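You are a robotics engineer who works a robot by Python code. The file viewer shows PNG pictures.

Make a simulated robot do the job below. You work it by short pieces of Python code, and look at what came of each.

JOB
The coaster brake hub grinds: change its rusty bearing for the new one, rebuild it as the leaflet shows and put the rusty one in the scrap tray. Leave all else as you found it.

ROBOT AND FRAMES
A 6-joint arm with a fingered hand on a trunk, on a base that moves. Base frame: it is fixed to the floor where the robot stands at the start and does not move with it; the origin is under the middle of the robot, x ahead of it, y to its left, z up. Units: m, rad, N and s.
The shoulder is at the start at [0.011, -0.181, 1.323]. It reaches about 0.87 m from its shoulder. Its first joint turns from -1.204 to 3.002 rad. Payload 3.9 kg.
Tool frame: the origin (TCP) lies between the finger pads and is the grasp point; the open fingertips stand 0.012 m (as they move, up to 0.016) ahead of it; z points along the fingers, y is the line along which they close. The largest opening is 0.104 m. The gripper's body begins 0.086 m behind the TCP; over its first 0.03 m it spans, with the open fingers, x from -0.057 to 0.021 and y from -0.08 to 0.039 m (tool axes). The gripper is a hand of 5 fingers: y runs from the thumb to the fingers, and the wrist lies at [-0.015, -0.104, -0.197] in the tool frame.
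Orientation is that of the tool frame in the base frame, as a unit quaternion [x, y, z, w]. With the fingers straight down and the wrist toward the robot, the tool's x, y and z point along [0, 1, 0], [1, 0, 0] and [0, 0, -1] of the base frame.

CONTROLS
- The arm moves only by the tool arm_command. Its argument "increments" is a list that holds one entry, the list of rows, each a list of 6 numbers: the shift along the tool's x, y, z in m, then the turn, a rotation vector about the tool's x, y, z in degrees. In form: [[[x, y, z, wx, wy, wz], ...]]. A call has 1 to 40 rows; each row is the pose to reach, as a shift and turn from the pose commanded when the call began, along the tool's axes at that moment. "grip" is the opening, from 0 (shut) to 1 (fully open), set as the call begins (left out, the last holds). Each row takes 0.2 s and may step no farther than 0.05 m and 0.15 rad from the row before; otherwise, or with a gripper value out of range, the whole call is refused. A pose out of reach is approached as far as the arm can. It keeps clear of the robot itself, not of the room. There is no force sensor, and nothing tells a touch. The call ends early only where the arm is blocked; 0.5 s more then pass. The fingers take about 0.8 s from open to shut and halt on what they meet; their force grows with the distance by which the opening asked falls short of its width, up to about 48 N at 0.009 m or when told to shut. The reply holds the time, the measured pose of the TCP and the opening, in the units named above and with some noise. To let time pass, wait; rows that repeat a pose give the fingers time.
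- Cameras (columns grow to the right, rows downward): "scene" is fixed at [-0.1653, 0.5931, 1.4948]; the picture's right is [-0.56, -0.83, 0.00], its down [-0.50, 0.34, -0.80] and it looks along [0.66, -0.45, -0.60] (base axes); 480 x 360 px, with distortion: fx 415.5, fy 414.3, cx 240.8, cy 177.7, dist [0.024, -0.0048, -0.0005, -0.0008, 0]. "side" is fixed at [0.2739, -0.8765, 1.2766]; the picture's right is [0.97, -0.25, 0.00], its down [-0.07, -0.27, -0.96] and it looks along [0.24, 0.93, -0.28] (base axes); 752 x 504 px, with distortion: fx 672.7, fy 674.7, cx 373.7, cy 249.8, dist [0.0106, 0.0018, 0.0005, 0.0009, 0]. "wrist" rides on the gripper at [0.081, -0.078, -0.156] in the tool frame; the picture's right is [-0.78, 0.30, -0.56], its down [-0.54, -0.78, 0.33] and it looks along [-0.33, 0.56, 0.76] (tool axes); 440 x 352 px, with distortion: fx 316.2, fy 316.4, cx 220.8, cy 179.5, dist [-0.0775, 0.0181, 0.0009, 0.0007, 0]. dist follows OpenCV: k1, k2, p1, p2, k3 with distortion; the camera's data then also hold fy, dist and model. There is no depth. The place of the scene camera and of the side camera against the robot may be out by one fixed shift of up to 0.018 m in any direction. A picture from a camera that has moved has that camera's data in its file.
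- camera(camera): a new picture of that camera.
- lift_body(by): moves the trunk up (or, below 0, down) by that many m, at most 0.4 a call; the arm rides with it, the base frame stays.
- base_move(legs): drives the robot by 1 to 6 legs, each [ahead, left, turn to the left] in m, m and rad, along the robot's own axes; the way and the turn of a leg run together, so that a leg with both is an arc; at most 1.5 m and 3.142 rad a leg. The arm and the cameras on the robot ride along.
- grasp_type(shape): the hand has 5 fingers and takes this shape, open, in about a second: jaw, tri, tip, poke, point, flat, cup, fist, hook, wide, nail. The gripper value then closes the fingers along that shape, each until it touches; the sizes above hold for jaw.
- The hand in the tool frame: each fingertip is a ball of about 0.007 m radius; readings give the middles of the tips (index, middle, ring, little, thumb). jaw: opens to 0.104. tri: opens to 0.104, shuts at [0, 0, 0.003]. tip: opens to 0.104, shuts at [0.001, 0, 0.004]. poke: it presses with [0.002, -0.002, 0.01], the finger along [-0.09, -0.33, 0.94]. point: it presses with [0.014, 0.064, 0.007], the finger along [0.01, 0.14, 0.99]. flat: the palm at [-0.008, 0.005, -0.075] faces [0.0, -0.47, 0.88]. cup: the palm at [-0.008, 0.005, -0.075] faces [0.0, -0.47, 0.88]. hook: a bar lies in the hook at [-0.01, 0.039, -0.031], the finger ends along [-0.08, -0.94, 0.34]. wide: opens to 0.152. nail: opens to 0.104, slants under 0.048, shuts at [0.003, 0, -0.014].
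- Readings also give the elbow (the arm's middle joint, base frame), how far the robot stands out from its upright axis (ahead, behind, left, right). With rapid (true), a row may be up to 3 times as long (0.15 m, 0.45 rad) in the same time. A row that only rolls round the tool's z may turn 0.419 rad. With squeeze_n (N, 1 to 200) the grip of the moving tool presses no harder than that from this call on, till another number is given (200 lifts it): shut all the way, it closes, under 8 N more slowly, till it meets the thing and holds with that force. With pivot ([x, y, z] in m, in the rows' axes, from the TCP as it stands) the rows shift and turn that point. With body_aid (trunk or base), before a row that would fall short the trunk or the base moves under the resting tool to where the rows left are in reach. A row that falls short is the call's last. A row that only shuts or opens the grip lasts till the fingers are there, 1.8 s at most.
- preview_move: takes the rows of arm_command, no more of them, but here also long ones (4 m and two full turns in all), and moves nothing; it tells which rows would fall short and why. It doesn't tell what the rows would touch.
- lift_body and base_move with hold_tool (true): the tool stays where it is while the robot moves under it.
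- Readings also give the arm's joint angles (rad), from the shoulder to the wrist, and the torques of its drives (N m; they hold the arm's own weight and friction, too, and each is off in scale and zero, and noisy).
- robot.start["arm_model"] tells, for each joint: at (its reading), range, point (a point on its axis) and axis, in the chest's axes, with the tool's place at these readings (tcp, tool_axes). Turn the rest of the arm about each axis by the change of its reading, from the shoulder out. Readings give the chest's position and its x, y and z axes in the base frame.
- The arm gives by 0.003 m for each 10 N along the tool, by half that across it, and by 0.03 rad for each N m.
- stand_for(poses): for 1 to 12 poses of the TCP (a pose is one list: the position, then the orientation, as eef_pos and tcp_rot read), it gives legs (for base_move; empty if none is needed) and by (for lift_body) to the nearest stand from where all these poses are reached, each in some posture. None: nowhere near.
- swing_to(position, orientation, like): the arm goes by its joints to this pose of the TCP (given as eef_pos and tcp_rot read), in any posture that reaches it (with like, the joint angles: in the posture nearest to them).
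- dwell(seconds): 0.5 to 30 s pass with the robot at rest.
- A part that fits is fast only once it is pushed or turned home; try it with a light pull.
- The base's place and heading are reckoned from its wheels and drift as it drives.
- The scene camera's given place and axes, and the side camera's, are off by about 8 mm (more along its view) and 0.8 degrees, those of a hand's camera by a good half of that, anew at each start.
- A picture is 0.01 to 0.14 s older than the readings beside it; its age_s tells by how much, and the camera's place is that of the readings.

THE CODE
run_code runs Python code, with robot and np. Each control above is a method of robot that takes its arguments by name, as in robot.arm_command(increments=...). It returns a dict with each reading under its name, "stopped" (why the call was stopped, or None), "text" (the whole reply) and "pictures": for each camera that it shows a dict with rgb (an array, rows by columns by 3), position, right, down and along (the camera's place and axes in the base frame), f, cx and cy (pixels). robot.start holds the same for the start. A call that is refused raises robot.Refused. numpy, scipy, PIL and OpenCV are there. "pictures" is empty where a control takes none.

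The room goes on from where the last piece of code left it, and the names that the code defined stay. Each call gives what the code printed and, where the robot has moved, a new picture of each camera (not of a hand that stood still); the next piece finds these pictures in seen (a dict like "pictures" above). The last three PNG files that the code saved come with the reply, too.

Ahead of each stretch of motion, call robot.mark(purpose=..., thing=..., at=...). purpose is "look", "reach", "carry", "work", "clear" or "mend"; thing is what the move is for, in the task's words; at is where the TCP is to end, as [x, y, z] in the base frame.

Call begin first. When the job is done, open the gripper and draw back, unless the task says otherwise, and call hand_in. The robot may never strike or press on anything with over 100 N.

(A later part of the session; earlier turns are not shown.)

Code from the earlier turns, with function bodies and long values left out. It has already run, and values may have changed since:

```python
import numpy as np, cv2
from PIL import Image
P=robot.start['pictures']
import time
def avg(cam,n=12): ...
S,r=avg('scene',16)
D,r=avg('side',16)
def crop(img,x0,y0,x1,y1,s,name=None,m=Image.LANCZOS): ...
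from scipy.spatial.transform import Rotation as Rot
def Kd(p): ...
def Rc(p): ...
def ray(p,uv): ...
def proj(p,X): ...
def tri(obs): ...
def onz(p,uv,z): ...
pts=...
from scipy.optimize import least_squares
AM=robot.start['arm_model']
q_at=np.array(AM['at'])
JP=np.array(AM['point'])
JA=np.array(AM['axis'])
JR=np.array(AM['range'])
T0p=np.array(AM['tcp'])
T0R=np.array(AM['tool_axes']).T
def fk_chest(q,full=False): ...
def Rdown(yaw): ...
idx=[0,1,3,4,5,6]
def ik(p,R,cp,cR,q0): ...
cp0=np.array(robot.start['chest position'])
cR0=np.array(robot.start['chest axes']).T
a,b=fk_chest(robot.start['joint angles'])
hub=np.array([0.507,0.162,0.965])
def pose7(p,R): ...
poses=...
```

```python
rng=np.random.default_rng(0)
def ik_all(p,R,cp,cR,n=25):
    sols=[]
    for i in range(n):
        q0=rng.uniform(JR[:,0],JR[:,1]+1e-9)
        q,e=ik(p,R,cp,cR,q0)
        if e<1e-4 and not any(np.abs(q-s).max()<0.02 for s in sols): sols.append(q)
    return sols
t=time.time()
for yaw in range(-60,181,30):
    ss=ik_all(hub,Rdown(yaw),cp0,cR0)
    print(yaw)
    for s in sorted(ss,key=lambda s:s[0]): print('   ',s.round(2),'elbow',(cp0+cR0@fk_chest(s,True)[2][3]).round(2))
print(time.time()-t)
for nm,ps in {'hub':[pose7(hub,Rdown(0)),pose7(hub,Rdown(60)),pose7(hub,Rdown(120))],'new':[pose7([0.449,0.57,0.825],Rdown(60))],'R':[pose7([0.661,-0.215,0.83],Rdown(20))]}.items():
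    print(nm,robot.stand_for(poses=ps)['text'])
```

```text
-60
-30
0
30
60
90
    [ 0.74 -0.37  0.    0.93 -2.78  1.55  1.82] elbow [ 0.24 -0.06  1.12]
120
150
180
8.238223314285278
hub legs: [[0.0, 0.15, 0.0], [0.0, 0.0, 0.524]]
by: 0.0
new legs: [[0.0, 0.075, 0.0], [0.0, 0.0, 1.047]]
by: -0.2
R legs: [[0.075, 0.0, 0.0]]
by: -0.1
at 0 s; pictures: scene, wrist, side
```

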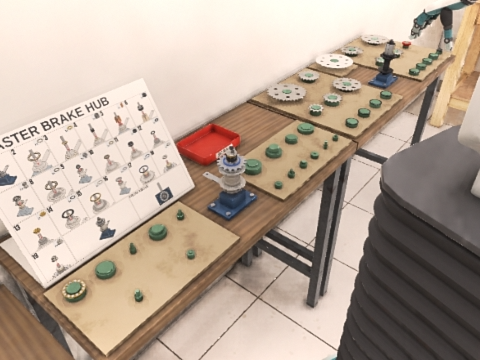

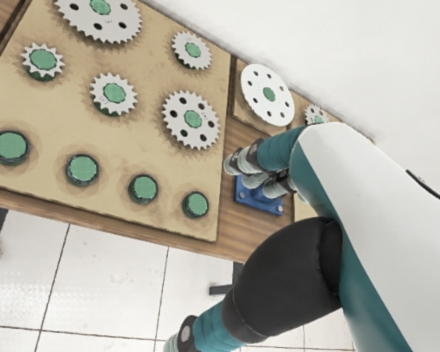

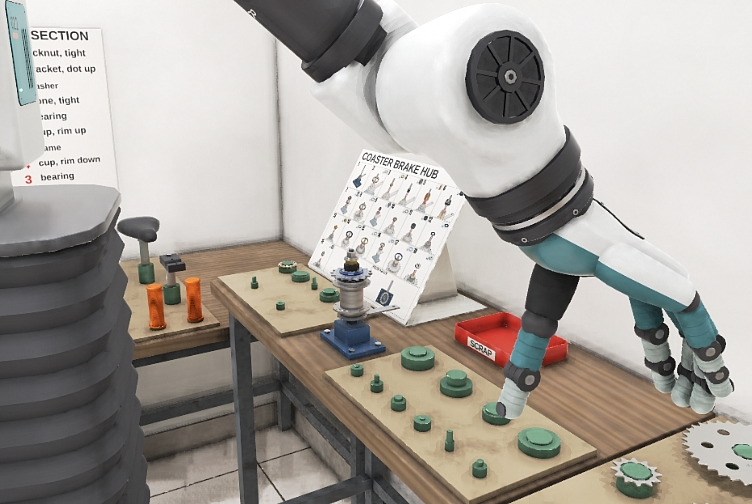

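```python
JAn=np.array([a/np.linalg.norm(a) if np.linalg.norm(a)>0 else a for a in JA])
def rotm(a,th):
    K=np.array([[0,-a[2],a[1]],[a[2],0,-a[0]],[-a[1],a[0],0]])
    return np.eye(3)+np.sin(th)[:,None,None]*K+(1-np.cos(th))[:,None,None]*(K@K)
def fkv(Q):
    n=len(Q); R=np.tile(np.eye(3),(n,1,1)); t=np.zeros((n,3)); ps=[];ax=[]
    for i in idx:
        ps.append(R@JP[i]+t); ax.append(R@JAn[i])
        Ri=rotm(JAn[i],Q[:,i]-q_at[i]); t=t+np.einsum('nij,nj->ni',R,JP[i]-Ri@JP[i]); R=R@Ri
    return R@T0p+t,R@T0R,np.stack(ps,1),np.stack(ax,1)
def ikv(Pl,Rl,Q0,it=40,lim=True):
    Q=np.array(Q0,float).copy()
    for k in range(it):
        p,R,ps,ax=fkv(Q)
        e=np.concatenate([Pl-p,0.3*Rot.from_matrix(Rl@R.transpose(0,2,1)).as_rotvec()],1)
        J=np.concatenate([np.cross(ax,p[:,None]-ps),0.3*ax],2).transpose(0,2,1)
        en=np.linalg.norm(e,axis=1)
        H=J.transpose(0,2,1)@J+(1e-6+0.05*en**2)[:,None,None]*np.eye(6)
        dq=np.linalg.solve(H,np.einsum('nij,ni->nj',J,e)[...,None])[...,0]
        dq*=np.minimum(1,0.4/np.maximum(np.abs(dq).max(1),1e-9))[:,None]
        Q[:,idx]+=dq
        if lim: Q=np.clip(Q,JR[:,0],JR[:,1])
    sv=np.linalg.svd(J,compute_uv=False)[:,-1]
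    return Q,en,sv,ps
yaws=np.arange(-150,181,15)
def ymap(z,seed,xs,ys):
    G=[(x,y,yw) for x in xs for y in ys for yw in yaws]
    Pl=np.array([[g[0],g[1],z] for g in G]); Rl=np.array([Rdown(w) for w in yaws]*(len(xs)*len(ys)))
    ok=np.zeros(len(G),bool)
    for s in seed:
        Q,en,sv,ps=ikv(Pl,Rl,np.tile(s,(len(G),1)))
        ok|=(en<1e-4)&(sv>0.02)&((Q[:,1]>1.57)==(s[1]>1.57))
    ok=ok.reshape(len(xs),len(ys),-1)
    print('z',z,' y:',' '.join('%9.2f'%y for y in ys))
    for i,x in enumerate(xs):
        print('x %.2f    '%x,' '.join(('%4d:%4d'%(yaws[o][0],yaws[o][-1]) if o.any() else '    -    ') for o in ok[i]))
xs=np.arange(0.7,-0.01,-0.1); ys=np.arange(0.1,-0.81,-0.1)
sA=[q_at]; sB=[np.array([0.7,0.5,0,1.3,-2.0,1.0,1.0]),np.array([0.7,0.5,0,1.3,1.,-1.0,-1.0])]
t=time.time()
for z in(-0.25,-0.36,-0.5):
    print('A'); ymap(z,sA,xs,ys); print('B'); ymap(z,sB,xs,ys)
print(time.time()-t)
```

```text
A
z -0.25  y:      0.10      0.00     -0.10     -0.20     -0.30     -0.40     -0.50     -0.60     -0.70     -0.80
x 0.70         -         -         -         -         -         -         -         -         -         -    
x 0.60         -         -         -         -       30:  60  -30:  45  -45:  15  -60: -30     -         -    
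x 0.50         -         -         -       60:  60  -30: 105  -60:  15  -90:   0 -120:   0  -90: -45     -    
x 0.40         -         -         -       30: 120     -      -90: -60 -150: -90 -150: -90 -135: -90  -90: -75
x 0.30         -         -         -         -         -      135: 180  135: 180  135: 135 -150:-150 -135:-120
x 0.20         -         -         -         -         -         -         -         -         -         -    
x 0.10         -         -         -         -         -         -         -         -         -         -    
x 0.00         -         -         -         -         -         -         -         -         -         -    
B
z -0.25  y:      0.10      0.00     -0.10     -0.20     -0.30     -0.40     -0.50     -0.60     -0.70     -0.80
x 0.70       45:  45   15:  60  -60:  60  -75:  60  -75:  45  -60:  15  -45: -30     -         -         -    
x 0.60       60: 105   45: 120    0: 120  -90: 105  -90:  90 -120:  75 -105:  30  -75:   0     -         -    
x 0.50       75:  90   45:  75   30:  75  -75:  75  -75:  75  -75:  75  -90:  75 -135:  30  -90: -15     -    
x 0.40         -         -       45:  75  -15:  90  -15:  90   75:  90   60:  90 -105:  60 -135:  15  -90: -45
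x 0.30         -         -       60:  75   90: 105  120: 120  135: 135     -         -     -135:-135 -120:-105
x 0.20         -         -         -         -         -         -         -         -         -     -150:-150
x 0.10         -         -         -         -         -         -         -         -         -         -    
x 0.00         -         -         -         -         -         -         -         -         -         -    
A
z -0.36  y:      0.10      0.00     -0.10     -0.20     -0.30     -0.40     -0.50     -0.60     -0.70     -0.80
x 0.70         -         -         -         -         -         -         -         -         -         -    
x 0.60         -         -         -         -         -         -         -         -         -         -    
x 0.50         -         -         -         -       45:  60  -60:  45  -90:  15  -60: -45     -         -    
x 0.40         -         -         -        0: 105  -45:  15  -75: -30 -135: -60 -120: -75  -90: -30     -    
x 0.30         -         -         -       30:  75     -      -90: 180 -120: 150 -150:-135 -135:-120  -90: -90
x 0.20         -         -         -         -      165: 165     -         -         -         -     -135:-135
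x 0.10         -         -         -         -         -         -         -         -         -         -    
x 0.00         -         -         -         -         -         -         -         -         -         -    
B
z -0.36  y:      0.10      0.00     -0.10     -0.20     -0.30     -0.40     -0.50     -0.60     -0.70     -0.80
x 0.70         -        0:  45  -45:  45  -60:  45  -60:  30  -60:   0     -         -         -         -    
x 0.60       60:  90   45: 105 -105: 105 -120: 105 -120:  90 -105:  60  -90:  30  -60: -15     -         -    
x 0.50       75: 150   45: 105   15: 105 -105: 105 -105: 105 -105: 105 -135:  75 -120:  30  -90: -30     -    
x 0.40         -       60:  90   30:  90  -15: 105  -90: 105  -90: 105 -105:  90 -135:  60 -135:   0  -60: -60
x 0.30         -       60:  75   45:  90   45: 105  -90: 120  -75: 135 -120: 120 -135:  90 -150:-120 -120: -45
x 0.20         -         -       75: 105  105: 120  -90: 150 -150:-120     -         -      165: 180 -150:-135
x 0.10         -         -      120: 120  150: 150     -         -         -         -         -         -    
x 0.00         -         -         -         -         -         -         -         -         -         -    
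A
z -0.5  y:      0.10      0.00     -0.10     -0.20     -0.30     -0.40     -0.50     -0.60     -0.70     -0.80
x 0.70         -         -         -         -         -         -         -         -         -         -    
x 0.60         -         -         -         -         -         -         -         -         -         -    
x 0.50         -         -         -         -         -         -         -         -         -         -    
x 0.40         -         -         -         -         -         -         -         -         -         -    
x 0.30         -         -         -         -         -         -         -         -         -         -    
x 0.20         -         -         -         -         -         -         -         -         -         -    
x 0.10         -         -         -         -         -         -         -         -         -         -    
x 0.00         -         -         -         -         -         -         -         -         -         -    
B
z -0.5  y:      0.10      0.00     -0.10     -0.20     -0.30     -0.40     -0.50     -0.60     -0.70     -0.80
x 0.70         -         -         -      -15:   0     -         -         -         -         -         -    
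x 0.60       60:  60   15:  75  -75:  75  -90:  75  -90:  45  -75:  30  -60: -15     -         -         -    
x 0.50       60: 105   45: 135 -135: 150 -135: 135 -135: 105 -120:  75 -120:  30  -90:   0     -         -    
x 0.40       75: 120   45: 135   15: 120 -120: 120 -120: 135 -135: 150 -135:  75 -120:  30  -90: -30     -    
x 0.30         -       45: 120   30: 120 -120: 120 -120: 135 -120: 135 -150: 180 -150: 180 -120:   0     -    
x 0.20         -       30: 120   30: 120  -15: 135 -120: 150 -135: 180 -150: 180 -150: 180 -150:   0 -105: -60
x 0.10         -       45: 120   30: 135   60: 150 -135: 180 -150: 180 -150: 180 -150: 180 -150: 180 -135: -45
x 0.00         -      105: 120  105: 150  120: 180 -150: 180 -150:-135     -       60: 150  165: 180 -135: -90
6.4586262702941895
at 0 s; pictures: none, as the robot has not moved
```

```python
T={'hubhi':(0.507,0.162,1.05),'hub':(0.507,0.162,0.965),'hublo':(0.507,0.162,0.88),'new':(0.449,0.57,0.825),'newhi':(0.449,0.57,0.9),'L1':(0.468,0.503,0.825),'Ls1':(0.365,0.472,0.825),'Ls2':(0.405,0.335,0.825),'L4':(0.525,0.30,0.825),
'R1':(0.587,0.043,0.83),'R4':(0.661,-0.215,0.83),'R4hi':(0.661,-0.215,0.92),'r1':(0.486,0.032,0.825),'r6':(0.5675,-0.25,0.825),'tray':(0.71,0.08,0.84)}
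yw=np.arange(-120,181,15); RD=np.array([Rdown(w) for w in yw])
def evalstand(bx,by,h,dz,verbose=False):
    Rb=Rot.from_euler('z',h,degrees=True).as_matrix(); cp=np.array([bx,by,1.3222+dz])+Rb@np.array([-0.035,-0.006,0])
    Pl=np.repeat((np.array(list(T.values()))-cp)@Rb,len(yw),0); Rl=np.tile(Rb.T@RD,(len(T),1,1))
    Q,en,sv,ps=ikv(Pl,Rl,np.tile(sB[1],(len(Pl),1)),it=30)
    ok=(en<1e-4)&(sv>0.03)&(Q[:,1]<1.5)&(np.minimum(Q-JR[:,0],JR[:,1]-Q)[:,idx].min(1)>0.08)
    ok=ok.reshape(len(T),-1)
    if verbose:
        for k,o in zip(T,ok): print('%6s'%k,''.join('#' if v else '.' for v in o), (yw[o][0],yw[o][-1]) if o.any() else None)
    return ok.sum(1)
res=[]; t=time.time()
for by in (0.0,0.1,0.2,0.3,0.4):
  for nd in (0.0,0.07):
    bx=(nd-0.275*by)/0.961
    for h in (0,15,30,45,60,75):
      for dz in (0.0,-0.08,-0.16):
        c=evalstand(bx,by,h,dz); res.append((np.sort(c)[:3].sum()+c.min()*2,c[1],round(bx,3),by,h,dz,c))
res.sort(key=lambda r:-(r[0]+0.5*r[1]))
for r in res[:14]: print(r)
print(time.time()-t)
evalstand(*res[0][2:6],True)
```

```text
(np.int64(11), np.int64(7), -0.057, 0.2, 45, 0.0, array([ 2,  7, 14,  7,  6, 10,  8, 16, 16, 13,  3,  2, 13,  4,  6]))
(np.int64(6), np.int64(9), -0.013, 0.3, 30, 0.0, array([ 3,  9, 14,  3,  3,  6,  4,  8, 18, 14,  0,  4, 16,  5,  6]))
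(np.int64(8), np.int64(3), -0.013, 0.3, 30, -0.08, array([ 2,  3,  9,  3,  3,  6,  1,  6, 14, 14,  4,  3,  6,  3,  9]))
(np.int64(3), np.int64(12), -0.029, 0.1, 45, 0.0, array([ 9, 12, 14,  0,  0,  4,  4, 11, 13, 15,  8,  3, 16,  5,  8]))
(np.int64(1), np.int64(13), 0.044, 0.1, 45, 0.0, array([ 4, 13, 14,  0,  1,  3,  1,  6, 18, 16,  7,  0, 16,  8, 12]))
(np.int64(2), np.int64(10), -0.057, 0.2, 30, -0.08, array([ 5, 10, 12,  0,  0,  3,  2,  6, 14, 15,  5,  7, 13,  7,  5]))
(np.int64(0), np.int64(14), -0.086, 0.3, 15, 0.0, array([10, 14, 15,  0,  0,  1,  0,  8,  9,  7,  0,  0, 13,  0,  0]))
(np.int64(0), np.int64(14), -0.114, 0.4, 15, 0.0, array([11, 14, 12,  2,  2,  4,  6, 18,  9,  0,  0,  0, 10,  0,  0]))
(np.int64(0), np.int64(14), -0.042, 0.4, 0, 0.0, array([10, 14, 14,  0,  0,  0,  0,  6,  7,  4,  0,  0, 12,  0,  0]))
(np.int64(2), np.int64(9), -0.029, 0.1, 45, -0.08, array([ 4,  9, 13,  1,  2,  5,  4,  7, 16, 14,  3,  1,  8,  0, 10]))
(np.int64(0), np.int64(13), 0.016, 0.2, 30, 0.0, array([10, 13, 14,  0,  0,  1,  0,  5, 15, 16,  7, 10, 16,  8,  9]))
(np.int64(0), np.int64(13), -0.114, 0.4, 30, 0.0, array([ 4, 13, 14, 11,  8, 12, 12, 16, 13,  6,  0,  0, 11,  0,  0]))
(np.int64(0), np.int64(12), 0.0, 0.0, 45, 0.0, array([10, 12, 14,  0,  0,  0,  0,  6, 10, 16, 12,  5, 16, 12,  7]))
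(np.int64(0), np.int64(12), 0.0, 0.0, 60, 0.0, array([ 4, 12, 14,  0,  0,  0,  5, 17, 13, 16,  3,  0, 16,  5, 11]))
22.281510591506958
 hubhi ................##... (np.int64(120), np.int64(135))
   hub ......###......###... (np.int64(-30), np.int64(135))
 hublo ....##############... (np.int64(-60), np.int64(135))
   new ........#######...... (np.int64(0), np.int64(90))
 newhi ..........######..... (np.int64(30), np.int64(105))
    L1 ......##########..... (np.int64(-30), np.int64(105))
   Ls1 ............########. (np.int64(60), np.int64(165))
   Ls2 ...################.. (np.int64(-75), np.int64(150))
    L4 ..################... (np.int64(-90), np.int64(135))
    R1 ..#############...... (np.int64(-90), np.int64(90))
    R4 .....###............. (np.int64(-45), np.int64(-15))
  R4hi ...##................ (np.int64(-75), np.int64(-60))
    r1 ...#######....######. (np.int64(-75), np.int64(165))
    r6 ...###...#........... (np.int64(-75), np.int64(15))
  tray .....######.......... (np.int64(-45), np.int64(30))
at 0 s; pictures: none, as the robot has not moved
```

```python
for k,(a,b) in {'leafBR':((194.7,186),(406,325.5)),'leafBL':((45,288),(308,264)),'leafTR':((142.5,78),(466,193)),'matLcorner':((239.5,237.5),(281,333.5)),'matL2':((106.5,356),(218,277.5)),'trayNL':((204,157),(456,324)),'trayFL':((177.5,144),(503,312)),'trayFR':((212,124),(567,341))}.items(): print(k,*tri([(S,a),(D,b)]))
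n_=np.array([0.961,0.275,0])
for k,(p,uv) in {'wall1':(S,(246,101)),'wall2':(S,(180,138)),'wallD':(D,(640,388)),'edge1':(S,(357,141)),'edge2':(S,(250,237)),'edgeD':(D,(211,281))}.items():
    X=onz(p,uv,0.803); print(k,X,X@n_)
print('other stand top',tri([(S,(390,41)),(P['wrist'],(250,175))]))
for st in [(0.016,0.2,30,0.0),(0.0,0.12,35,0.02),(0.0,0.15,35,0.03),(0.0,0.15,70,0.0),(-0.03,0.25,55,0.0)]:
    print(st); evalstand(*st,True)
```

```text
leafBR [0.6178 0.2089 0.8098] [array([1.3, 2.5]), array([ 2.6, -3.2])]
leafBL [0.5008 0.6181 0.8078] [array([0.8, 1.4]), array([ 0.9, -1. ])]
leafTR [0.7499 0.2566 1.0566] [array([ 3.5, 10.7]), array([  6. , -13.4])]
matLcorner [0.392  0.2172 0.8128] [array([1.5, 2.1]), array([ 2.6, -2.3])]
matL2 [0.2922 0.566  0.8073] [array([0.4, 0.6]), array([ 0.5, -0.4])]
trayNL [0.687  0.1386 0.8355] [array([1.4, 2.9]), array([ 3.1, -4.2])]
trayFL [0.7889 0.1696 0.836 ] [array([1.2, 2.8]), array([ 2.7, -4.1])]
trayFR [0.8345 0.0254 0.8361] [array([1. , 2.6]), array([ 2.9, -4.5])]
wall1 [ 0.9781 -0.2     0.803 ] 0.8849240027016796
wall2 [0.8808 0.1212 0.803 ] 0.8797464014245192
wallD [ 0.8789 -0.1016  0.803 ] 0.8166780565304178
edge1 [ 0.5542 -0.331   0.803 ] 0.44160851667849366
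edge2 [0.3954 0.1897 0.803 ] 0.43211686235342883
edgeD [0.2757 0.5561 0.803 ] 0.4178578266067537
other stand top (array([ 0.6242, -0.5383,  1.0358]), [array([10. ,  7.1]), array([  6.8, -41.5])])
(0.016, 0.2, 30, 0.0)
 hubhi ......##########..... (np.int64(-30), np.int64(105))
   hub ....#############.... (np.int64(-60), np.int64(120))
 hublo ...##############.... (np.int64(-75), np.int64(120))
   new ..................... None
 newhi ..................... None
    L1 ...............#..... (np.int64(105), np.int64(105))
   Ls1 ..................... None
   Ls2 .............#####... (np.int64(75), np.int64(135))
    L4 ..###..############.. (np.int64(-90), np.int64(150))
    R1 .################.... (np.int64(-105), np.int64(120))
    R4 ...#######........... (np.int64(-75), np.int64(15))
  R4hi .#######.###......... (np.int64(-105), np.int64(45))
    r1 ..################... (np.int64(-90), np.int64(135))
    r6 ..######..##......... (np.int64(-90), np.int64(45))
  tray ....#########........ (np.int64(-60), np.int64(60))
(0.0, 0.12, 35, 0.02)
 hubhi ......##########..... (np.int64(-30), np.int64(105))
   hub ....#############.... (np.int64(-60), np.int64(120))
 hublo ...###############... (np.int64(-75), np.int64(135))
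   new ..................... None
 newhi ..................... None
    L1 ..................... None
   Ls1 ..................... None
   Ls2 .............#######. (np.int64(75), np.int64(165))
    L4 ....#############.... (np.int64(-60), np.int64(120))
    R1 ..###############.... (np.int64(-90), np.int64(120))
    R4 ...########.......... (np.int64(-75), np.int64(30))
  R4hi .############........ (np.int64(-105), np.int64(60))
    r1 ..#################.. (np.int64(-90), np.int64(150))
    r6 ..#######..##........ (np.int64(-90), np.int64(60))
  tray .....#######......... (np.int64(-45), np.int64(45))
(0.0, 0.15, 35, 0.03)
 hubhi ......###########.... (np.int64(-30), np.int64(120))
   hub ....#############.... (np.int64(-60), np.int64(120))
 hublo ...###############... (np.int64(-75), np.int64(135))
   new ..................... None
 newhi ..................... None
    L1 .............#....... (np.int64(75), np.int64(75))
   Ls1 ..................... None
   Ls2 ............######### (np.int64(60), np.int64(180))
    L4 ....#############.... (np.int64(-60), np.int64(120))
    R1 ..###############.... (np.int64(-90), np.int64(120))
    R4 ...########.......... (np.int64(-75), np.int64(30))
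  R4hi ..##########......... (np.int64(-90), np.int64(45))
    r1 ..#################.. (np.int64(-90), np.int64(150))
    r6 ..#######.##......... (np.int64(-90), np.int64(45))
  tray .....#######......... (np.int64(-45), np.int64(45))
(0.0, 0.15, 70, 0.0)
 hubhi ..................... None
   hub ..................... None
 hublo .....##.............. (np.int64(-45), np.int64(-30))
   new ......############... (np.int64(-30), np.int64(135))
 newhi .....##############.. (np.int64(-45), np.int64(150))
    L1 ....###############.. (np.int64(-60), np.int64(150))
   Ls1 .....################ (np.int64(-45), np.int64(180))
   Ls2 .....################ (np.int64(-45), np.int64(180))
    L4 .....################ (np.int64(-45), np.int64(180))
    R1 .................#### (np.int64(135), np.int64(180))
    R4 ..................... None
  R4hi ..................... None
    r1 ..................... None
    r6 ..................... None
  tray ....##.......#....... (np.int64(-60), np.int64(75))
(-0.03, 0.25, 55, 0.0)
 hubhi ..................... None
   hub ..................... None
 hublo .....##...........### (np.int64(-45), np.int64(180))
   new .....#############... (np.int64(-45), np.int64(135))
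 newhi ....################. (np.int64(-60), np.int64(165))
    L1 ...################.. (np.int64(-75), np.int64(150))
   Ls1 ....#....##########.. (np.int64(-60), np.int64(150))
   Ls2 ....################. (np.int64(-60), np.int64(165))
    L4 ....################. (np.int64(-60), np.int64(165))
    R1 ...###........##..... (np.int64(-75), np.int64(105))
    R4 .....#............... (np.int64(-45), np.int64(-45))
  R4hi ..................... None
    r1 ...#.............#### (np.int64(-75), np.int64(180))
    r6 ..................... None
  tray ....########......... (np.int64(-60), np.int64(45))
at 0 s; pictures: none, as the robot has not moved
```

```python
def chest_for(bx,by,h,dz):
    Rb=Rot.from_euler('z',h,degrees=True).as_matrix(); return np.array([bx,by,1.3222+dz])+Rb@np.array([-0.035,-0.006,0]),Rb
def sweep(p,yws,st,q0):
    cp,Rb=chest_for(*st); q=np.array(q0)
    for w in yws:
        Q,en,sv,ps=ikv(((np.array(p)-cp)@Rb)[None],(Rb.T@Rdown(w))[None],q[None]); q=Q[0]
        print(w,q.round(2),'e %.4f sv %.3f'%(en[0],sv[0]),'elb',(cp+Rb@ps[0,2]).round(2),'wr',(cp+Rb@ps[0,5]).round(2))
st=(0.01,0.18,28,0.0)
sweep(hub,range(-60,136,15),st,sB[1])
print(); sweep([0.661,-0.215,0.83],range(-60,61,15),st,sB[1])
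print(); sweep([0.5675,-0.25,0.83],range(-60,61,15),st,sB[1])
# reach test by the robot, with poses transformed into the present stand
def as_now(p,R,st):
    cp,Rb=chest_for(*st); return pose7(cp0+Rb.T@(np.array(p)-cp),Rb.T@R)
for nm,p,ws in [('hub',hub,(-45,0,45,90,110)),('hubhi',hub+[0,0,.09],(-15,15,45,90)),('R4',[0.661,-0.215,0.83],(-30,0,15)),('r6',[0.5675,-0.25,0.83],(-30,0,15,30)),('r1',[0.486,0.032,0.83],(0,16,45)),('L4',[0.525,0.30,0.83],(16,60,100))]:
    print(nm,[(w,robot.stand_for(poses=[as_now(p,Rdown(w),st)])['text'].replace('\n',' ')) for w in ws])
```

```text
-60 [ 0.34 -0.25  0.    1.65 -0.94 -1.87  1.27] e 0.0000 sv 0.145 elb [0.18 0.16 1.03] wr [0.46 0.22 1.12]
-45 [ 0.27 -0.26  0.    1.76 -0.89 -1.74  1.03] e 0.0000 sv 0.136 elb [0.16 0.15 1.02] wr [0.45 0.2  1.12]
-30 [ 0.21 -0.25  0.    1.86 -0.78 -1.64  0.79] e 0.0000 sv 0.125 elb [0.15 0.14 1.02] wr [0.44 0.18 1.12]
-15 [ 0.17 -0.21  0.    1.96 -0.61 -1.58  0.55] e 0.0000 sv 0.116 elb [0.14 0.12 1.01] wr [0.43 0.17 1.12]
0 [ 0.13 -0.13  0.    2.04 -0.4  -1.57  0.34] e 0.0000 sv 0.107 elb [0.14 0.09 1.  ] wr [0.44 0.15 1.12]
15 [ 0.11 -0.02  0.    2.1  -0.15 -1.58  0.18] e 0.0000 sv 0.097 elb [0.15 0.06 1.  ] wr [0.44 0.13 1.12]
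30 [ 0.09  0.12  0.    2.14  0.13 -1.58  0.04] e 0.0000 sv 0.089 elb [0.17 0.01 1.  ] wr [0.45 0.11 1.12]
45 [ 0.09  0.27  0.    2.14  0.41 -1.56 -0.09] e 0.0000 sv 0.085 elb [ 0.19 -0.03  1.01] wr [0.47 0.1  1.12]
60 [ 0.11  0.39  0.    2.1   0.67 -1.55 -0.26] e 0.0000 sv 0.085 elb [ 0.21 -0.06  1.02] wr [0.48 0.09 1.12]
75 [ 0.16  0.47  0.    2.04  0.89 -1.57 -0.48] e 0.0000 sv 0.089 elb [ 0.24 -0.08  1.04] wr [0.5  0.09 1.12]
90 [ 0.23  0.49  0.    1.95  1.05 -1.67 -0.71] e 0.0000 sv 0.096 elb [ 0.26 -0.07  1.05] wr [0.52 0.09 1.12]
105 [ 0.32  0.47  0.    1.84  1.15 -1.81 -0.95] e 0.0000 sv 0.103 elb [ 0.28 -0.05  1.05] wr [0.54 0.1  1.12]
120 [ 0.41  0.42  0.    1.73  1.17 -1.98 -1.18] e 0.0000 sv 0.106 elb [ 0.29 -0.03  1.06] wr [0.56 0.11 1.12]
135 [ 0.5   0.36  0.    1.62  1.14 -2.01 -1.41] e 0.0565 sv 0.108 elb [0.31 0.   1.07] wr [0.57 0.13 1.12]

-60 [ 0.33  0.63  0.    0.9  -0.04 -1.14  1.37] e 0.0000 sv 0.072 elb [ 0.29 -0.1   1.08] wr [ 0.61 -0.16  0.98]
-45 [ 0.21  0.68  0.    1.02  0.09 -1.02  1.16] e 0.0000 sv 0.081 elb [ 0.27 -0.13  1.08] wr [ 0.6  -0.18  0.98]
-30 [ 0.13  0.74  0.    1.09  0.25 -0.88  0.92] e 0.0000 sv 0.082 elb [ 0.26 -0.15  1.09] wr [ 0.59 -0.19  0.98]
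-15 [ 0.08  0.8   0.    1.11  0.48 -0.76  0.6 ] e 0.0000 sv 0.073 elb [ 0.25 -0.17  1.1 ] wr [ 0.59 -0.21  0.98]
0 [ 0.07  0.86  0.    1.08  0.79 -0.69  0.17] e 0.0000 sv 0.061 elb [ 0.26 -0.18  1.11] wr [ 0.59 -0.23  0.98]
15 [ 0.15  0.9   0.    0.98  1.13 -0.73 -0.35] e 0.0000 sv 0.051 elb [ 0.27 -0.18  1.12] wr [ 0.6  -0.25  0.98]
30 [ 0.35  0.89  0.    0.72  1.36 -0.89 -0.91] e 0.0000 sv 0.031 elb [ 0.31 -0.16  1.14] wr [ 0.61 -0.26  0.98]
45 [ 0.89  0.84  0.    0.03  1.25 -1.11 -1.58] e 0.0340 sv 0.005 elb [ 0.35 -0.13  1.16] wr [ 0.61 -0.26  0.98]
60 [ 0.9   0.84  0.    0.03  1.21 -1.24 -1.78] e 0.0610 sv 0.004 elb [ 0.35 -0.13  1.16] wr [ 0.61 -0.25  0.99]

-60 [-0.2   0.83  0.    1.4   0.19 -1.22  1.63] e 0.0000 sv 0.085 elb [ 0.2 -0.2  1.1] wr [ 0.52 -0.2   0.98]
-45 [-0.33  0.91  0.    1.45  0.24 -1.01  1.51] e 0.0000 sv 0.079 elb [ 0.19 -0.23  1.12] wr [ 0.51 -0.21  0.98]
-30 [-0.45  1.    0.    1.46  0.31 -0.78  1.37] e 0.0000 sv 0.068 elb [ 0.18 -0.25  1.15] wr [ 0.5  -0.23  0.98]
-15 [-0.53  1.06  0.    1.44  0.41 -0.55  1.16] e 0.0000 sv 0.052 elb [ 0.19 -0.26  1.17] wr [ 0.49 -0.25  0.98]
0 [-0.57  1.12  0.    1.42  0.68 -0.37  0.76] e 0.0000 sv 0.037 elb [ 0.19 -0.27  1.19] wr [ 0.5  -0.26  0.98]
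15 [-0.55  1.19  0.    1.38  1.31 -0.32  0.01] e 0.0000 sv 0.032 elb [ 0.21 -0.27  1.21] wr [ 0.5  -0.28  0.98]
30 [-0.4   1.2   0.    1.22  1.87 -0.52 -0.78] e 0.0000 sv 0.052 elb [ 0.23 -0.26  1.2 ] wr [ 0.51 -0.3   0.98]
45 [-0.17  1.13  0.    1.01  1.93 -0.84 -1.2 ] e 0.0000 sv 0.046 elb [ 0.24 -0.24  1.18] wr [ 0.53 -0.31  0.98]
60 [ 0.14  1.04  0.    0.72  1.78 -1.18 -1.53] e 0.0000 sv 0.028 elb [ 0.28 -0.21  1.16] wr [ 0.54 -0.32  0.98]
hub [(-45, 'legs: [] by: 0.0'), (0, 'legs: [] by: 0.0'), (45, 'legs: [] by: 0.0'), (90, 'legs: [] by: 0.0'), (110, 'legs: [] by: 0.0')]
hubhi [(-15, 'legs: [[-0.075, 0.0, 0.0]] by: 0.0'), (15, 'legs: [] by: 0.0'), (45, 'legs: [] by: 0.0'), (90, 'legs: [] by: 0.0')]
R4 [(-30, 'legs: [[0.075, -0.075, 0.0]] by: 0.0'), (0, 'legs: [[0.075, -0.075, 0.0]] by: 0.0'), (15, 'legs: [[0.0, -0.075, 0.0]] by: -0.1')]
r6 [(-30, 'legs: [[0.0, -0.075, 0.0]] by: 0.0'), (0, 'legs: [[0.0, -0.075, 0.0]] by: 0.0'), (15, 'legs: [[0.0, -0.075, 0.0]] by: 0.0'), (30, 'legs: [[0.0, -0.15, 0.0]] by: 0.0')]
r1 [(0, 'legs: [] by: 0.0'), (16, 'legs: [] by: 0.0'), (45, 'legs: [] by: 0.0')]
L4 [(16, 'legs: [[0.0, 0.075, 0.0]] by: 0.0'), (60, 'legs: [] by: 0.0'), (100, 'legs: [] by: -0.1')]
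at 0 s; pictures: scene, wrist, side
```

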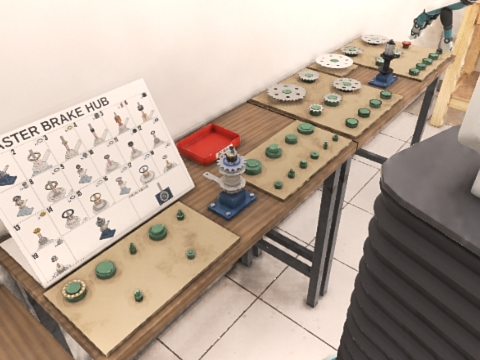

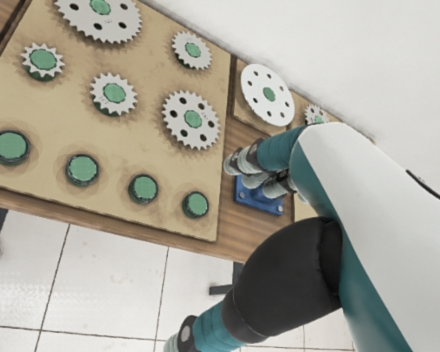

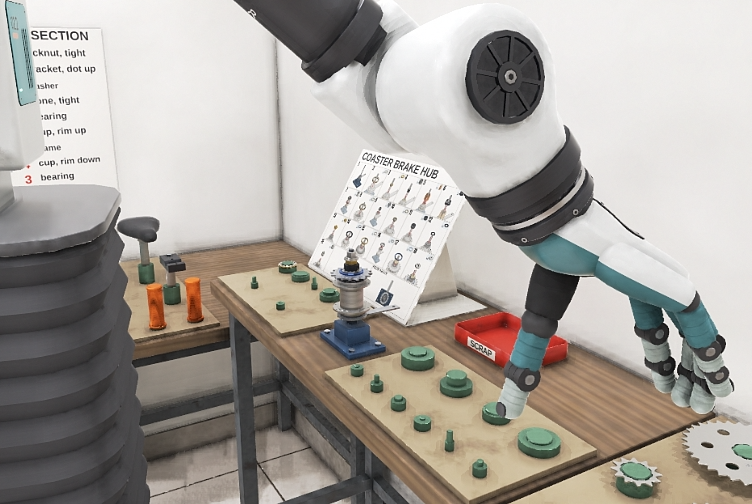

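```python
for a in [(383,165),(385,160),(393,152)]:
  for b in [(120,195),(115,188),(100,185),(118,215)]:
    print(a,b,*tri([(S,a),(D,b)]))
crop(S['rgb'],330,60,480,360,3,'a.png'); crop(D['rgb'],0,0,200,504,2,'b.png')
```

```text
(383, 165) (120, 195) [0.1673 0.0814 1.095 ] [array([2., 2.]), array([ 2.9, -1.9])]
(383, 165) (115, 188) [0.1606 0.0917 1.103 ] [array([2. , 2.1]), array([ 2.9, -1.8])]
(383, 165) (100, 185) [0.1465 0.1026 1.1094] [array([5.2, 5.2]), array([ 7.4, -4.5])]
(383, 165) (118, 215) [0.1722 0.0608 1.0764] [array([5.6, 5.6]), array([ 8.7, -5.4])]
(385, 160) (120, 195) [0.1701 0.072  1.0979] [array([2.8, 2.9]), array([ 4.3, -2.8])]
(385, 160) (115, 188) [0.1635 0.0823 1.1057] [array([2.8, 3. ]), array([ 4.2, -2.7])]
(385, 160) (100, 185) [0.1494 0.0934 1.1121] [array([6. , 6.1]), array([ 8.6, -5.3])]
(385, 160) (118, 215) [0.1751 0.0512 1.0796] [array([6.4, 6.4]), array([10.2, -6.4])]
(393, 152) (120, 195) [0.1735 0.0488 1.1028] [array([3.1, 3.2]), array([ 4.9, -3.2])]
(393, 152) (115, 188) [0.1669 0.0593 1.1103] [array([3.1, 3.3]), array([ 4.8, -3.1])]
(393, 152) (100, 185) [0.1531 0.0707 1.1165] [array([6.2, 6.2]), array([ 9.2, -5.7])]
(393, 152) (118, 215) [0.1784 0.0277 1.0852] [array([6.6, 6.6]), array([10.8, -6.8])]
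at 0 s; pictures: a.png, b.png
```

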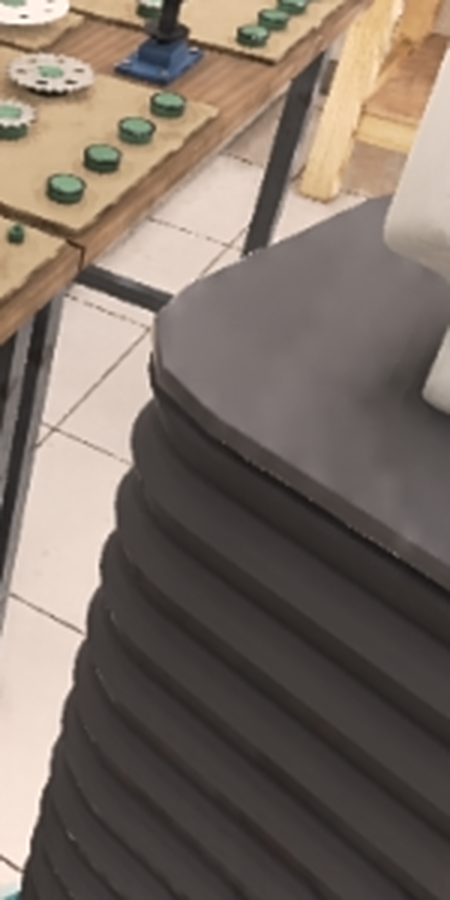

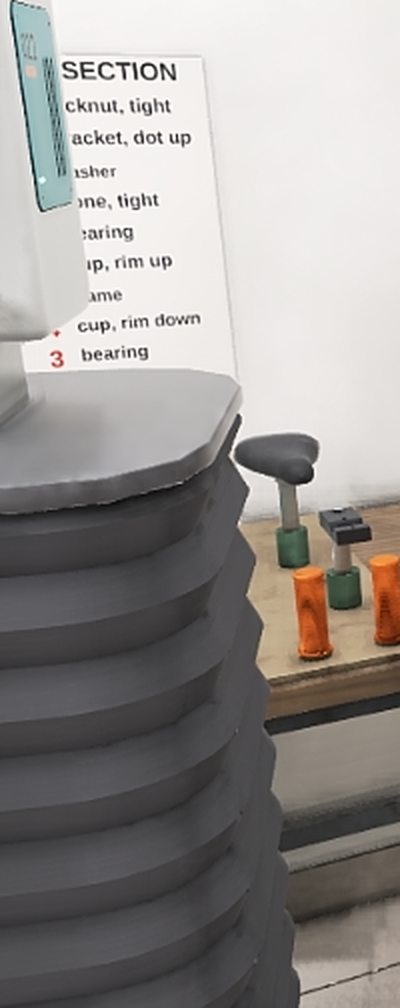

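```python
def body_clear(ps):
    # ps (n,6,3) chest frame; distance of arm axis to the platform/bellows box and chest box
    sh=ps[:,1]; el=ps[:,2]; ax=None
    def boxd(P,lo,hi,r=0.05):
        lo=np.array(lo)+r; hi=np.array(hi)-r
        d=np.maximum(np.maximum(lo-P,P-hi),0); return np.linalg.norm(d,axis=-1)-r
    t=np.linspace(0.3,1,6)[None,:,None]
    up=sh[:,None]+(el-sh)[:,None]*t
    fo=el[:,None]+(ps[:,4]-el)[:,None]*np.linspace(0,1,6)[None,:,None]
    Pn=np.concatenate([up,fo],1)
    return boxd(Pn,[-0.15,-0.14,-2],[0.205,0.14,-0.215]).min(1)
seeds=[np.array([a,b,0,1.5,c,d,e]) for a,b in((0.3,0.4),(-0.5,2.1),(-0.6,1.3)) for c,d,e in((0.5,-1.3,0),(-2.2,1.3,2.),(2.2,1.3,-2.),(1.8,-0.5,0.),(0,1.,2.5),(0,1,-2.5))]
def allsol(pl,Rl):
    n=len(seeds); Q,en,sv,ps=ikv(np.tile(pl,(n,1)),np.tile(Rl,(n,1,1)),np.array(seeds),it=45)
    cl=body_clear(ps); out=[]
    for i in range(n):
        if en[i]<1e-4 and not any(np.abs(Q[i]-o[0]).max()<0.03 for o in out): out.append((Q[i],cl[i],sv[i]))
    return out
cp,Rb=chest_for(*st)
t=time.time()
for nm,p,ws in [('hub',hub,(-60,-45,-15,0,15,45,90,110,130)),('hubhi',hub+[0,0,.09],(-15,15,45,90)),('R4',[0.661,-0.215,0.83],(-30,0,15)),('r6',[0.5675,-0.25,0.83],(-30,0,15,30)),('r1',[0.486,0.032,0.83],(0,16,45)),('L4',[0.525,0.30,0.83],(16,60,100))]:
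    for w in ws:
        so=allsol((np.array(p)-cp)@Rb,Rb.T@Rdown(w))
        print(nm,w,robot.stand_for(poses=[as_now(p,Rdown(w),st)])['text'].replace('\n',' '))
        for s in so: print('      ',s[0].round(2),'clear %.3f sv %.3f'%s[1:])
print(time.time()-t)
```

```text
hub -60 legs: [[0.0, 0.075, 0.0]] by: 0.0
       [ 0.34 -0.25  0.    1.65 -0.94 -1.87  1.27] clear -0.031 sv 0.145
hub -45 legs: [] by: 0.0
       [ 0.27 -0.26  0.    1.76 -0.89 -1.74  1.03] clear -0.049 sv 0.136
hub -15 legs: [[0.0, 0.075, 0.0]] by: 0.0
       [ 0.17 -0.21  0.    1.96 -0.61 -1.58  0.55] clear -0.031 sv 0.116
hub 0 legs: [] by: 0.0
       [ 0.13 -0.13  0.    2.04 -0.4  -1.57  0.34] clear -0.005 sv 0.107
hub 15 legs: [] by: 0.0
       [ 0.11 -0.02  0.    2.1  -0.15 -1.58  0.18] clear 0.032 sv 0.097
       [ 0.11  0.57  0.    2.06 -2.78  1.5  -2.69] clear 0.169 sv 0.097
       [-1.04  2.55  0.    2.15  0.08 -0.74  2.68] clear 0.222 sv 0.113
hub 45 legs: [] by: 0.0
       [ 0.09  0.27  0.    2.14  0.41 -1.56 -0.09] clear 0.105 sv 0.085
       [-1.02  2.39  0.    1.94 -0.56 -0.34  2.68] clear 0.260 sv 0.034
hub 90 legs: [] by: 0.0
       [ 0.23  0.49  0.    1.95  1.05 -1.67 -0.71] clear 0.156 sv 0.096
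       [ 0.27  0.64  0.    1.55 -1.94  1.5   2.11] clear 0.184 sv 0.116
       [-1.02  2.47  0.    1.96  1.2   0.34  0.29] clear 0.285 sv 0.028
hub 110 legs: [] by: 0.0
       [ 0.35  0.45  0.    1.81  1.16 -1.87 -1.03] clear 0.153 sv 0.105
       [ 0.39  0.57  0.    1.4  -1.94  1.74  1.75] clear 0.177 sv 0.117
       [-1.1   2.48  0.    1.72  0.55  0.6   0.63] clear 0.279 sv 0.081
hub 130 legs: [] by: 0.0
       [ 0.51  0.49  0.    1.25 -2.04  1.97  1.42] clear 0.169 sv 0.113
hubhi -15 legs: [[-0.075, 0.0, 0.0]] by: 0.0
       [ 0.36 -0.23  0.    2.06 -0.67 -1.83  0.4 ] clear -0.022 sv 0.103
hubhi 15 legs: [] by: 0.0
       [ 0.31 -0.02  0.    2.22 -0.16 -1.89  0.13] clear 0.032 sv 0.077
       [-0.74  2.45  0.    2.32  0.36 -0.71  2.36] clear 0.268 sv 0.087
       [ 0.3   0.65  0.    2.15 -2.65  1.75 -2.64] clear 0.188 sv 0.082
hubhi 45 legs: [] by: 0.0
       [ 0.26  0.34  0.    2.27  0.51 -1.82  0.04] clear 0.125 sv 0.062
       [-0.7   2.21  0.    2.21  0.23 -0.36  1.79] clear 0.298 sv 0.045
hubhi 90 legs: [] by: 0.0
       [ 0.37  0.59  0.    2.06  1.21 -1.78 -0.51] clear 0.181 sv 0.081
       [ 0.41  0.71  0.    1.65 -1.86  1.65  2.28] clear 0.199 sv 0.104
       [-0.78  2.28  0.    1.9   0.18  0.38  1.24] clear 0.297 sv 0.051
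R4 -30 legs: [[0.075, -0.075, 0.0]] by: 0.0
       [ 0.13  0.74  0.    1.09  0.25 -0.88  0.92] clear 0.196 sv 0.082
R4 0 legs: [[0.075, -0.075, 0.0]] by: 0.0
       [ 0.07  0.86  0.    1.08  0.79 -0.69  0.17] clear 0.209 sv 0.061
       [ 0.14  0.94  0.    0.67 -1.81  0.58  2.69] clear 0.218 sv 0.050
R4 15 legs: [[0.0, -0.075, 0.0]] by: -0.1
       [ 0.15  0.9   0.    0.98  1.13 -0.73 -0.35] clear 0.214 sv 0.051
       [ 0.25  0.91  0.    0.48 -1.54  0.7   2.11] clear 0.217 sv 0.044
r6 -30 legs: [[0.0, -0.075, 0.0]] by: 0.0
       [-0.45  1.    0.    1.46  0.31 -0.78  1.37] clear 0.223 sv 0.068
r6 0 legs: [[0.0, -0.075, 0.0]] by: 0.0
       [-0.57  1.12  0.    1.42  0.68 -0.37  0.76] clear 0.236 sv 0.037
       [-0.5   1.16  0.    1.05 -1.4   0.31  2.82] clear 0.239 sv 0.037
r6 15 legs: [[0.0, -0.075, 0.0]] by: 0.0
       [-0.55  1.19  0.    1.38  1.31 -0.32  0.01] clear 0.242 sv 0.032
       [-0.43  1.09  0.    0.95 -1.01  0.45  2.14] clear 0.232 sv 0.053
r6 30 legs: [[0.0, -0.15, 0.0]] by: 0.0
       [-0.4   1.2   0.    1.22  1.87 -0.52 -0.78] clear 0.242 sv 0.052
       [-0.28  1.04  0.    0.78 -0.96  0.7   1.76] clear 0.227 sv 0.051
r1 0 legs: [] by: 0.0
       [-0.29  0.32  0.    1.93 -0.08 -1.1   0.68] clear 0.117 sv 0.116
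       [-0.29  0.8   0.    1.89 -2.85  1.05 -2.28] clear 0.202 sv 0.109
r1 16 legs: [] by: 0.0
       [-0.33  0.44  0.    1.96  0.16 -0.99  0.45] clear 0.145 sv 0.109
       [-0.33  0.88  0.    1.82 -2.63  0.83 -2.59] clear 0.211 sv 0.092
r1 45 legs: [] by: 0.0
       [-0.35  0.67  0.    1.94  0.69 -0.87 -0.09] clear 0.186 sv 0.098
       [-0.32  0.9   0.    1.6  -1.98  0.66  2.7 ] clear 0.213 sv 0.069
L4 16 legs: [[0.0, 0.075, 0.0]] by: 0.0
       [ 0.21 -0.29  0.    1.43 -0.46 -1.03  0.29] clear -0.050 sv 0.118
L4 60 legs: [] by: 0.0
       [ 0.28 -0.1   0.    1.5   0.25 -1.22 -0.58] clear 0.005 sv 0.141
       [ 0.29  0.18  0.    1.32 -2.57  1.09  2.45] clear 0.088 sv 0.114
L4 100 legs: [] by: -0.1
       [ 0.48  0.01  0.    1.25  0.63 -1.51 -1.23] clear 0.052 sv 0.105
       [ 0.51  0.2   0.    0.93 -2.32  1.36  1.66] clear 0.103 sv 0.094
5.848810195922852
at 0 s; pictures: scene, wrist, side
```

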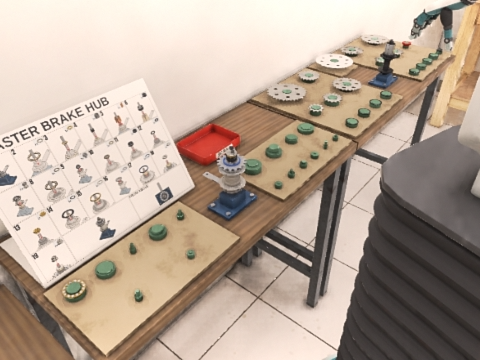

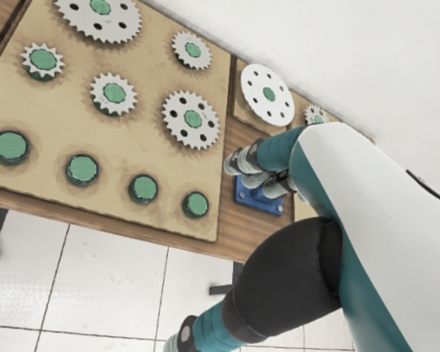

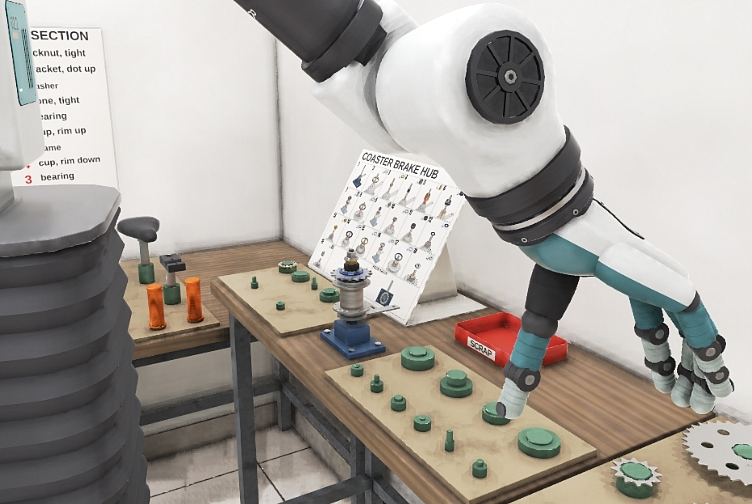

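```python
yw=np.arange(-90,151,10); RD=np.array([Rdown(w) for w in yw])
def evalstand(bx,by,h,dz,verbose=False):
    cp,Rb=chest_for(bx,by,h,dz)
    Pl=np.repeat((np.array(list(T.values()))-cp)@Rb,len(yw),0); Rl=np.tile(Rb.T@RD,(len(T),1,1))
    Q,en,sv,ps=ikv(Pl,Rl,np.tile(np.array([0.1,0.5,0,1.6,0.5,-1.2,0]),(len(Pl),1)),it=25)
    ok=(en<1e-4)&(sv>0.035)&(Q[:,1]<1.5)&(Q[:,5]<-0.3)&(np.minimum(Q-JR[:,0],JR[:,1]-Q)[:,idx].min(1)>0.05)&(body_clear(ps)>0.06)
    ok=ok.reshape(len(T),-1)
    if verbose:
        for k,o in zip(T,ok): print('%6s'%k,''.join('#' if v else '.' for v in o), (int(yw[o][0]),int(yw[o][-1])) if o.any() else None)
    return dict(zip(T,ok.sum(1)))
res=[]
for by in (0.04,0.08,0.12,0.16,0.2,0.24):
  for nd in (-0.02,0.02,0.06,0.1):
    bx=(nd-0.275*by)/0.961
    for h in (25,32,39,46,53):
      for dz in (0.025,-0.03):
        c=evalstand(bx,by,h,dz); sc=1.5*min(c['hub'],13)+min(c['hubhi'],7)+min(c['R4'],6)+min(c['R4hi'],6)+min(c['r6'],6)+min(c['tray'],3)+min(c['Ls2'],3)+min(c['L4'],4)
        res.append((sc,round(bx,3),by,h,dz,[int(v) for v in c.values()]))
res.sort(key=lambda r:-r[0])
for r in res[:10]: print(r)
for r in res[:2]: evalstand(*r[1:5],True); print()
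```

```text
(np.float64(54.5), -0.044, 0.08, 46, 0.025, [15, 16, 16, 0, 0, 0, 1, 3, 7, 21, 11, 6, 25, 10, 7])
(np.float64(54.5), -0.055, 0.12, 39, -0.03, [13, 13, 14, 0, 0, 5, 2, 3, 8, 21, 10, 7, 23, 7, 8])
(np.float64(54.5), -0.055, 0.12, 46, 0.025, [13, 20, 24, 0, 2, 3, 2, 6, 9, 20, 7, 6, 25, 8, 6])
(np.float64(54.5), -0.067, 0.16, 39, -0.03, [13, 17, 17, 0, 3, 5, 2, 5, 11, 20, 7, 6, 23, 6, 7])
(np.float64(53.5), -0.055, 0.12, 39, 0.025, [13, 14, 16, 0, 0, 0, 0, 3, 6, 19, 6, 12, 25, 12, 2])
(np.float64(52.5), -0.036, 0.2, 39, 0.025, [9, 19, 23, 2, 2, 2, 1, 6, 10, 19, 4, 7, 25, 9, 8])
(np.float64(52.0), -0.032, 0.04, 46, 0.025, [11, 12, 14, 0, 0, 0, 1, 2, 5, 21, 13, 8, 25, 12, 7])
(np.float64(51.5), -0.032, 0.04, 53, 0.025, [16, 17, 17, 0, 0, 0, 1, 5, 8, 22, 11, 3, 24, 8, 10])
(np.float64(51.5), -0.025, 0.16, 39, 0.025, [15, 15, 16, 0, 3, 1, 1, 0, 8, 21, 9, 8, 25, 10, 9])
(np.float64(51.5), -0.036, 0.2, 32, -0.03, [12, 14, 14, 0, 1, 2, 1, 0, 9, 20, 7, 11, 23, 10, 9])
 hubhi ........###############.. (-10, 130)
   hub ........################. (-10, 140)
 hublo .........################ (0, 150)
   new ......................... None
 newhi ......................... None
    L1 ......................... None
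   Ls1 ....................#.... (110, 110)
   Ls2 ......................### (130, 150)
    L4 .....#.........######.... (-40, 110)
    R1 #####################.... (-90, 110)
    R4 ..###########............ (-70, 30)
  R4hi ######................... (-90, -40)
    r1 ######################### (-90, 150)
    r6 #########......#......... (-90, 60)
  tray .......#######........... (-20, 40)

 hubhi ........#############.... (-10, 110)
   hub .........#############... (0, 120)
 hublo .........##############.. (0, 130)
   new ......................... None
 newhi ......................... None
    L1 ............#####........ (30, 70)
   Ls1 .....................##.. (120, 130)
   Ls2 #......................## (-90, 150)
    L4 ...##..........######.... (-60, 110)
    R1 #####################.... (-90, 110)
    R4 ..##########............. (-70, 20)
  R4hi #######.................. (-90, -30)
    r1 .#######################. (-80, 140)
    r6 ######........#.......... (-90, 50)
  tray ......########........... (-30, 40)
at 0 s; pictures: none, as the robot has not moved
```

```python
W0=P['wrist']; R0=Rot.from_quat(robot.start['tcp_rot']).as_matrix(); p0=np.array(robot.start['eef_pos'])
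camT=R0.T@(W0['position']-p0); camR=Rc(W0)@R0   # rows: right,down,along in tool axes
print(camT,camR)
def wcam(p,R):
    c=dict(W0); c['position']=p+R@camT; M=camR@R.T; c['right'],c['down'],c['along']=M; return c
mask=np.zeros((352,440),np.uint8); cv2.fillPoly(mask,[np.array([(220,160),(260,135),(335,120),(440,175),(440,352),(160,352),(185,312),(225,300),(250,245),(300,215),(240,195)])],1)
BL=np.array([0.5008,0.6181,0.808]); BR=np.array([0.6178,0.2089,0.81]); ex=(BR-BL)/np.linalg.norm(BR-BL)
nh=np.array([-ex[1],ex[0],0]); 
# lean from top-left corner seen by side camera (363,149)
o,v=ray(D,(363,149)); TL=o+v*((BL-o)@ex)/(v@ex); print('TL',TL,np.linalg.norm(TL-BL),np.degrees(np.arctan2((TL-BL)@nh,(TL-BL)[2])))
o,v=ray(S,(142.5,78)); TR=o+v*((BR-o)@ex)/(v@ex); print('TR',TR,np.linalg.norm(TR-BR),np.degrees(np.arctan2((TR-BR)@nh,(TR-BR)[2])))
up=(TL-BL)
g=np.array([BL+(BR-BL)*a+up*b for a in np.linspace(0.03,0.97,9) for b in np.linspace(0.05,0.86,6)])
st=(-0.02,0.14,38,0.0); cp,Rb=chest_for(*st)
res=[]
for x in np.arange(0.42,0.6,0.03):
 for y in np.arange(0.16,0.45,0.04):
  for z in (1.02,1.05,1.08):
   for w in range(50,111,10):
    for tilt in (0,15,25):
     R=Rdown(w)@Rot.from_euler('x',-tilt,degrees=True).as_matrix(); p=np.array([x,y,z]); c=wcam(p,R); uv=proj(c,g)
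     ins=(uv[:,0]>0)&(uv[:,0]<439)&(uv[:,1]>0)&(uv[:,1]<351)
     vis=ins.copy(); vis[ins]=mask[uv[ins,1].astype(int),uv[ins,0].astype(int)]==0
     if vis.mean()>0.9: res.append((cv2.contourArea(cv2.convexHull(uv.astype(np.float32)))*vis.mean()**3,vis.mean(),p,w,tilt))
res.sort(key=lambda r:-r[0]); k=0
for r in res:
    R=Rdown(r[3])@Rot.from_euler('x',-r[4],degrees=True).as_matrix()
    so=[s for s in allsol((r[2]-cp)@Rb,Rb.T@R) if s[0][1]<1.5 and s[0][5]<0 and s[1]>0.06]
    if so:
        print(r,so[0]); k+=1
        if k>5: break
print(len(res))
```

```text
[ 0.0799 -0.078  -0.1566] [[-0.7752  0.2982 -0.557 ]
 [-0.5362 -0.7768  0.3304]
 [-0.3341  0.5547  0.762 ]]
TL [0.6422 0.6598 1.0631] 0.2946491496283156 30.009789770947247
TR [0.7703 0.2538 1.0764] 0.3102242787661951 30.83417544896052
(np.float64(43175.94982202339), np.float64(0.9629629629629629), array([0.57, 0.2 , 1.05]), 60, 25) (array([ 0.027 ,  0.8137,  0.    ,  2.0577,  0.9035, -0.8402, -0.0147]), np.float64(0.2044511963139834), np.float64(0.07829625556631646))
(np.float64(40908.29030648918), np.float64(0.9259259259259259), array([0.57, 0.2 , 1.02]), 60, 25) (array([ 0.006 ,  0.7504,  0.    ,  2.0115,  0.8929, -0.814 , -0.0924]), np.float64(0.1955947102631656), np.float64(0.08807929443047122))
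(np.float64(40512.7530241301), np.float64(0.9629629629629629), array([0.57, 0.2 , 1.08]), 60, 25) (array([ 0.0551,  0.8791,  0.    ,  2.0965,  0.924 , -0.8648,  0.0565]), np.float64(0.21118395103026494), np.float64(0.06769054138620458))
(np.float64(37845.42327456972), np.float64(0.9074074074074074), array([0.54, 0.2 , 1.05]), 50, 25) (array([-0.054 ,  0.6721,  0.    ,  2.2043,  0.5286, -0.9421,  0.2369]), np.float64(0.1837848772378774), np.float64(0.06984489241562049))
(np.float64(37443.60462125477), np.float64(0.9074074074074074), array([0.57, 0.24, 1.08]), 60, 15) (array([ 0.3528,  0.522 ,  0.    ,  2.0057,  0.753 , -1.3812, -0.0754]), np.float64(0.1666111233815462), np.float64(0.09201552503181817))
(np.float64(36580.300998804574), np.float64(0.9259259259259259), array([0.51, 0.2 , 1.05]), 50, 25) (array([-0.124 ,  0.6457,  0.    ,  2.2957,  0.4586, -0.9659,  0.2759]), np.float64(0.1798227003533246), np.float64(0.06032468239291065))
48
at 0 s; pictures: none, as the robot has not moved
```

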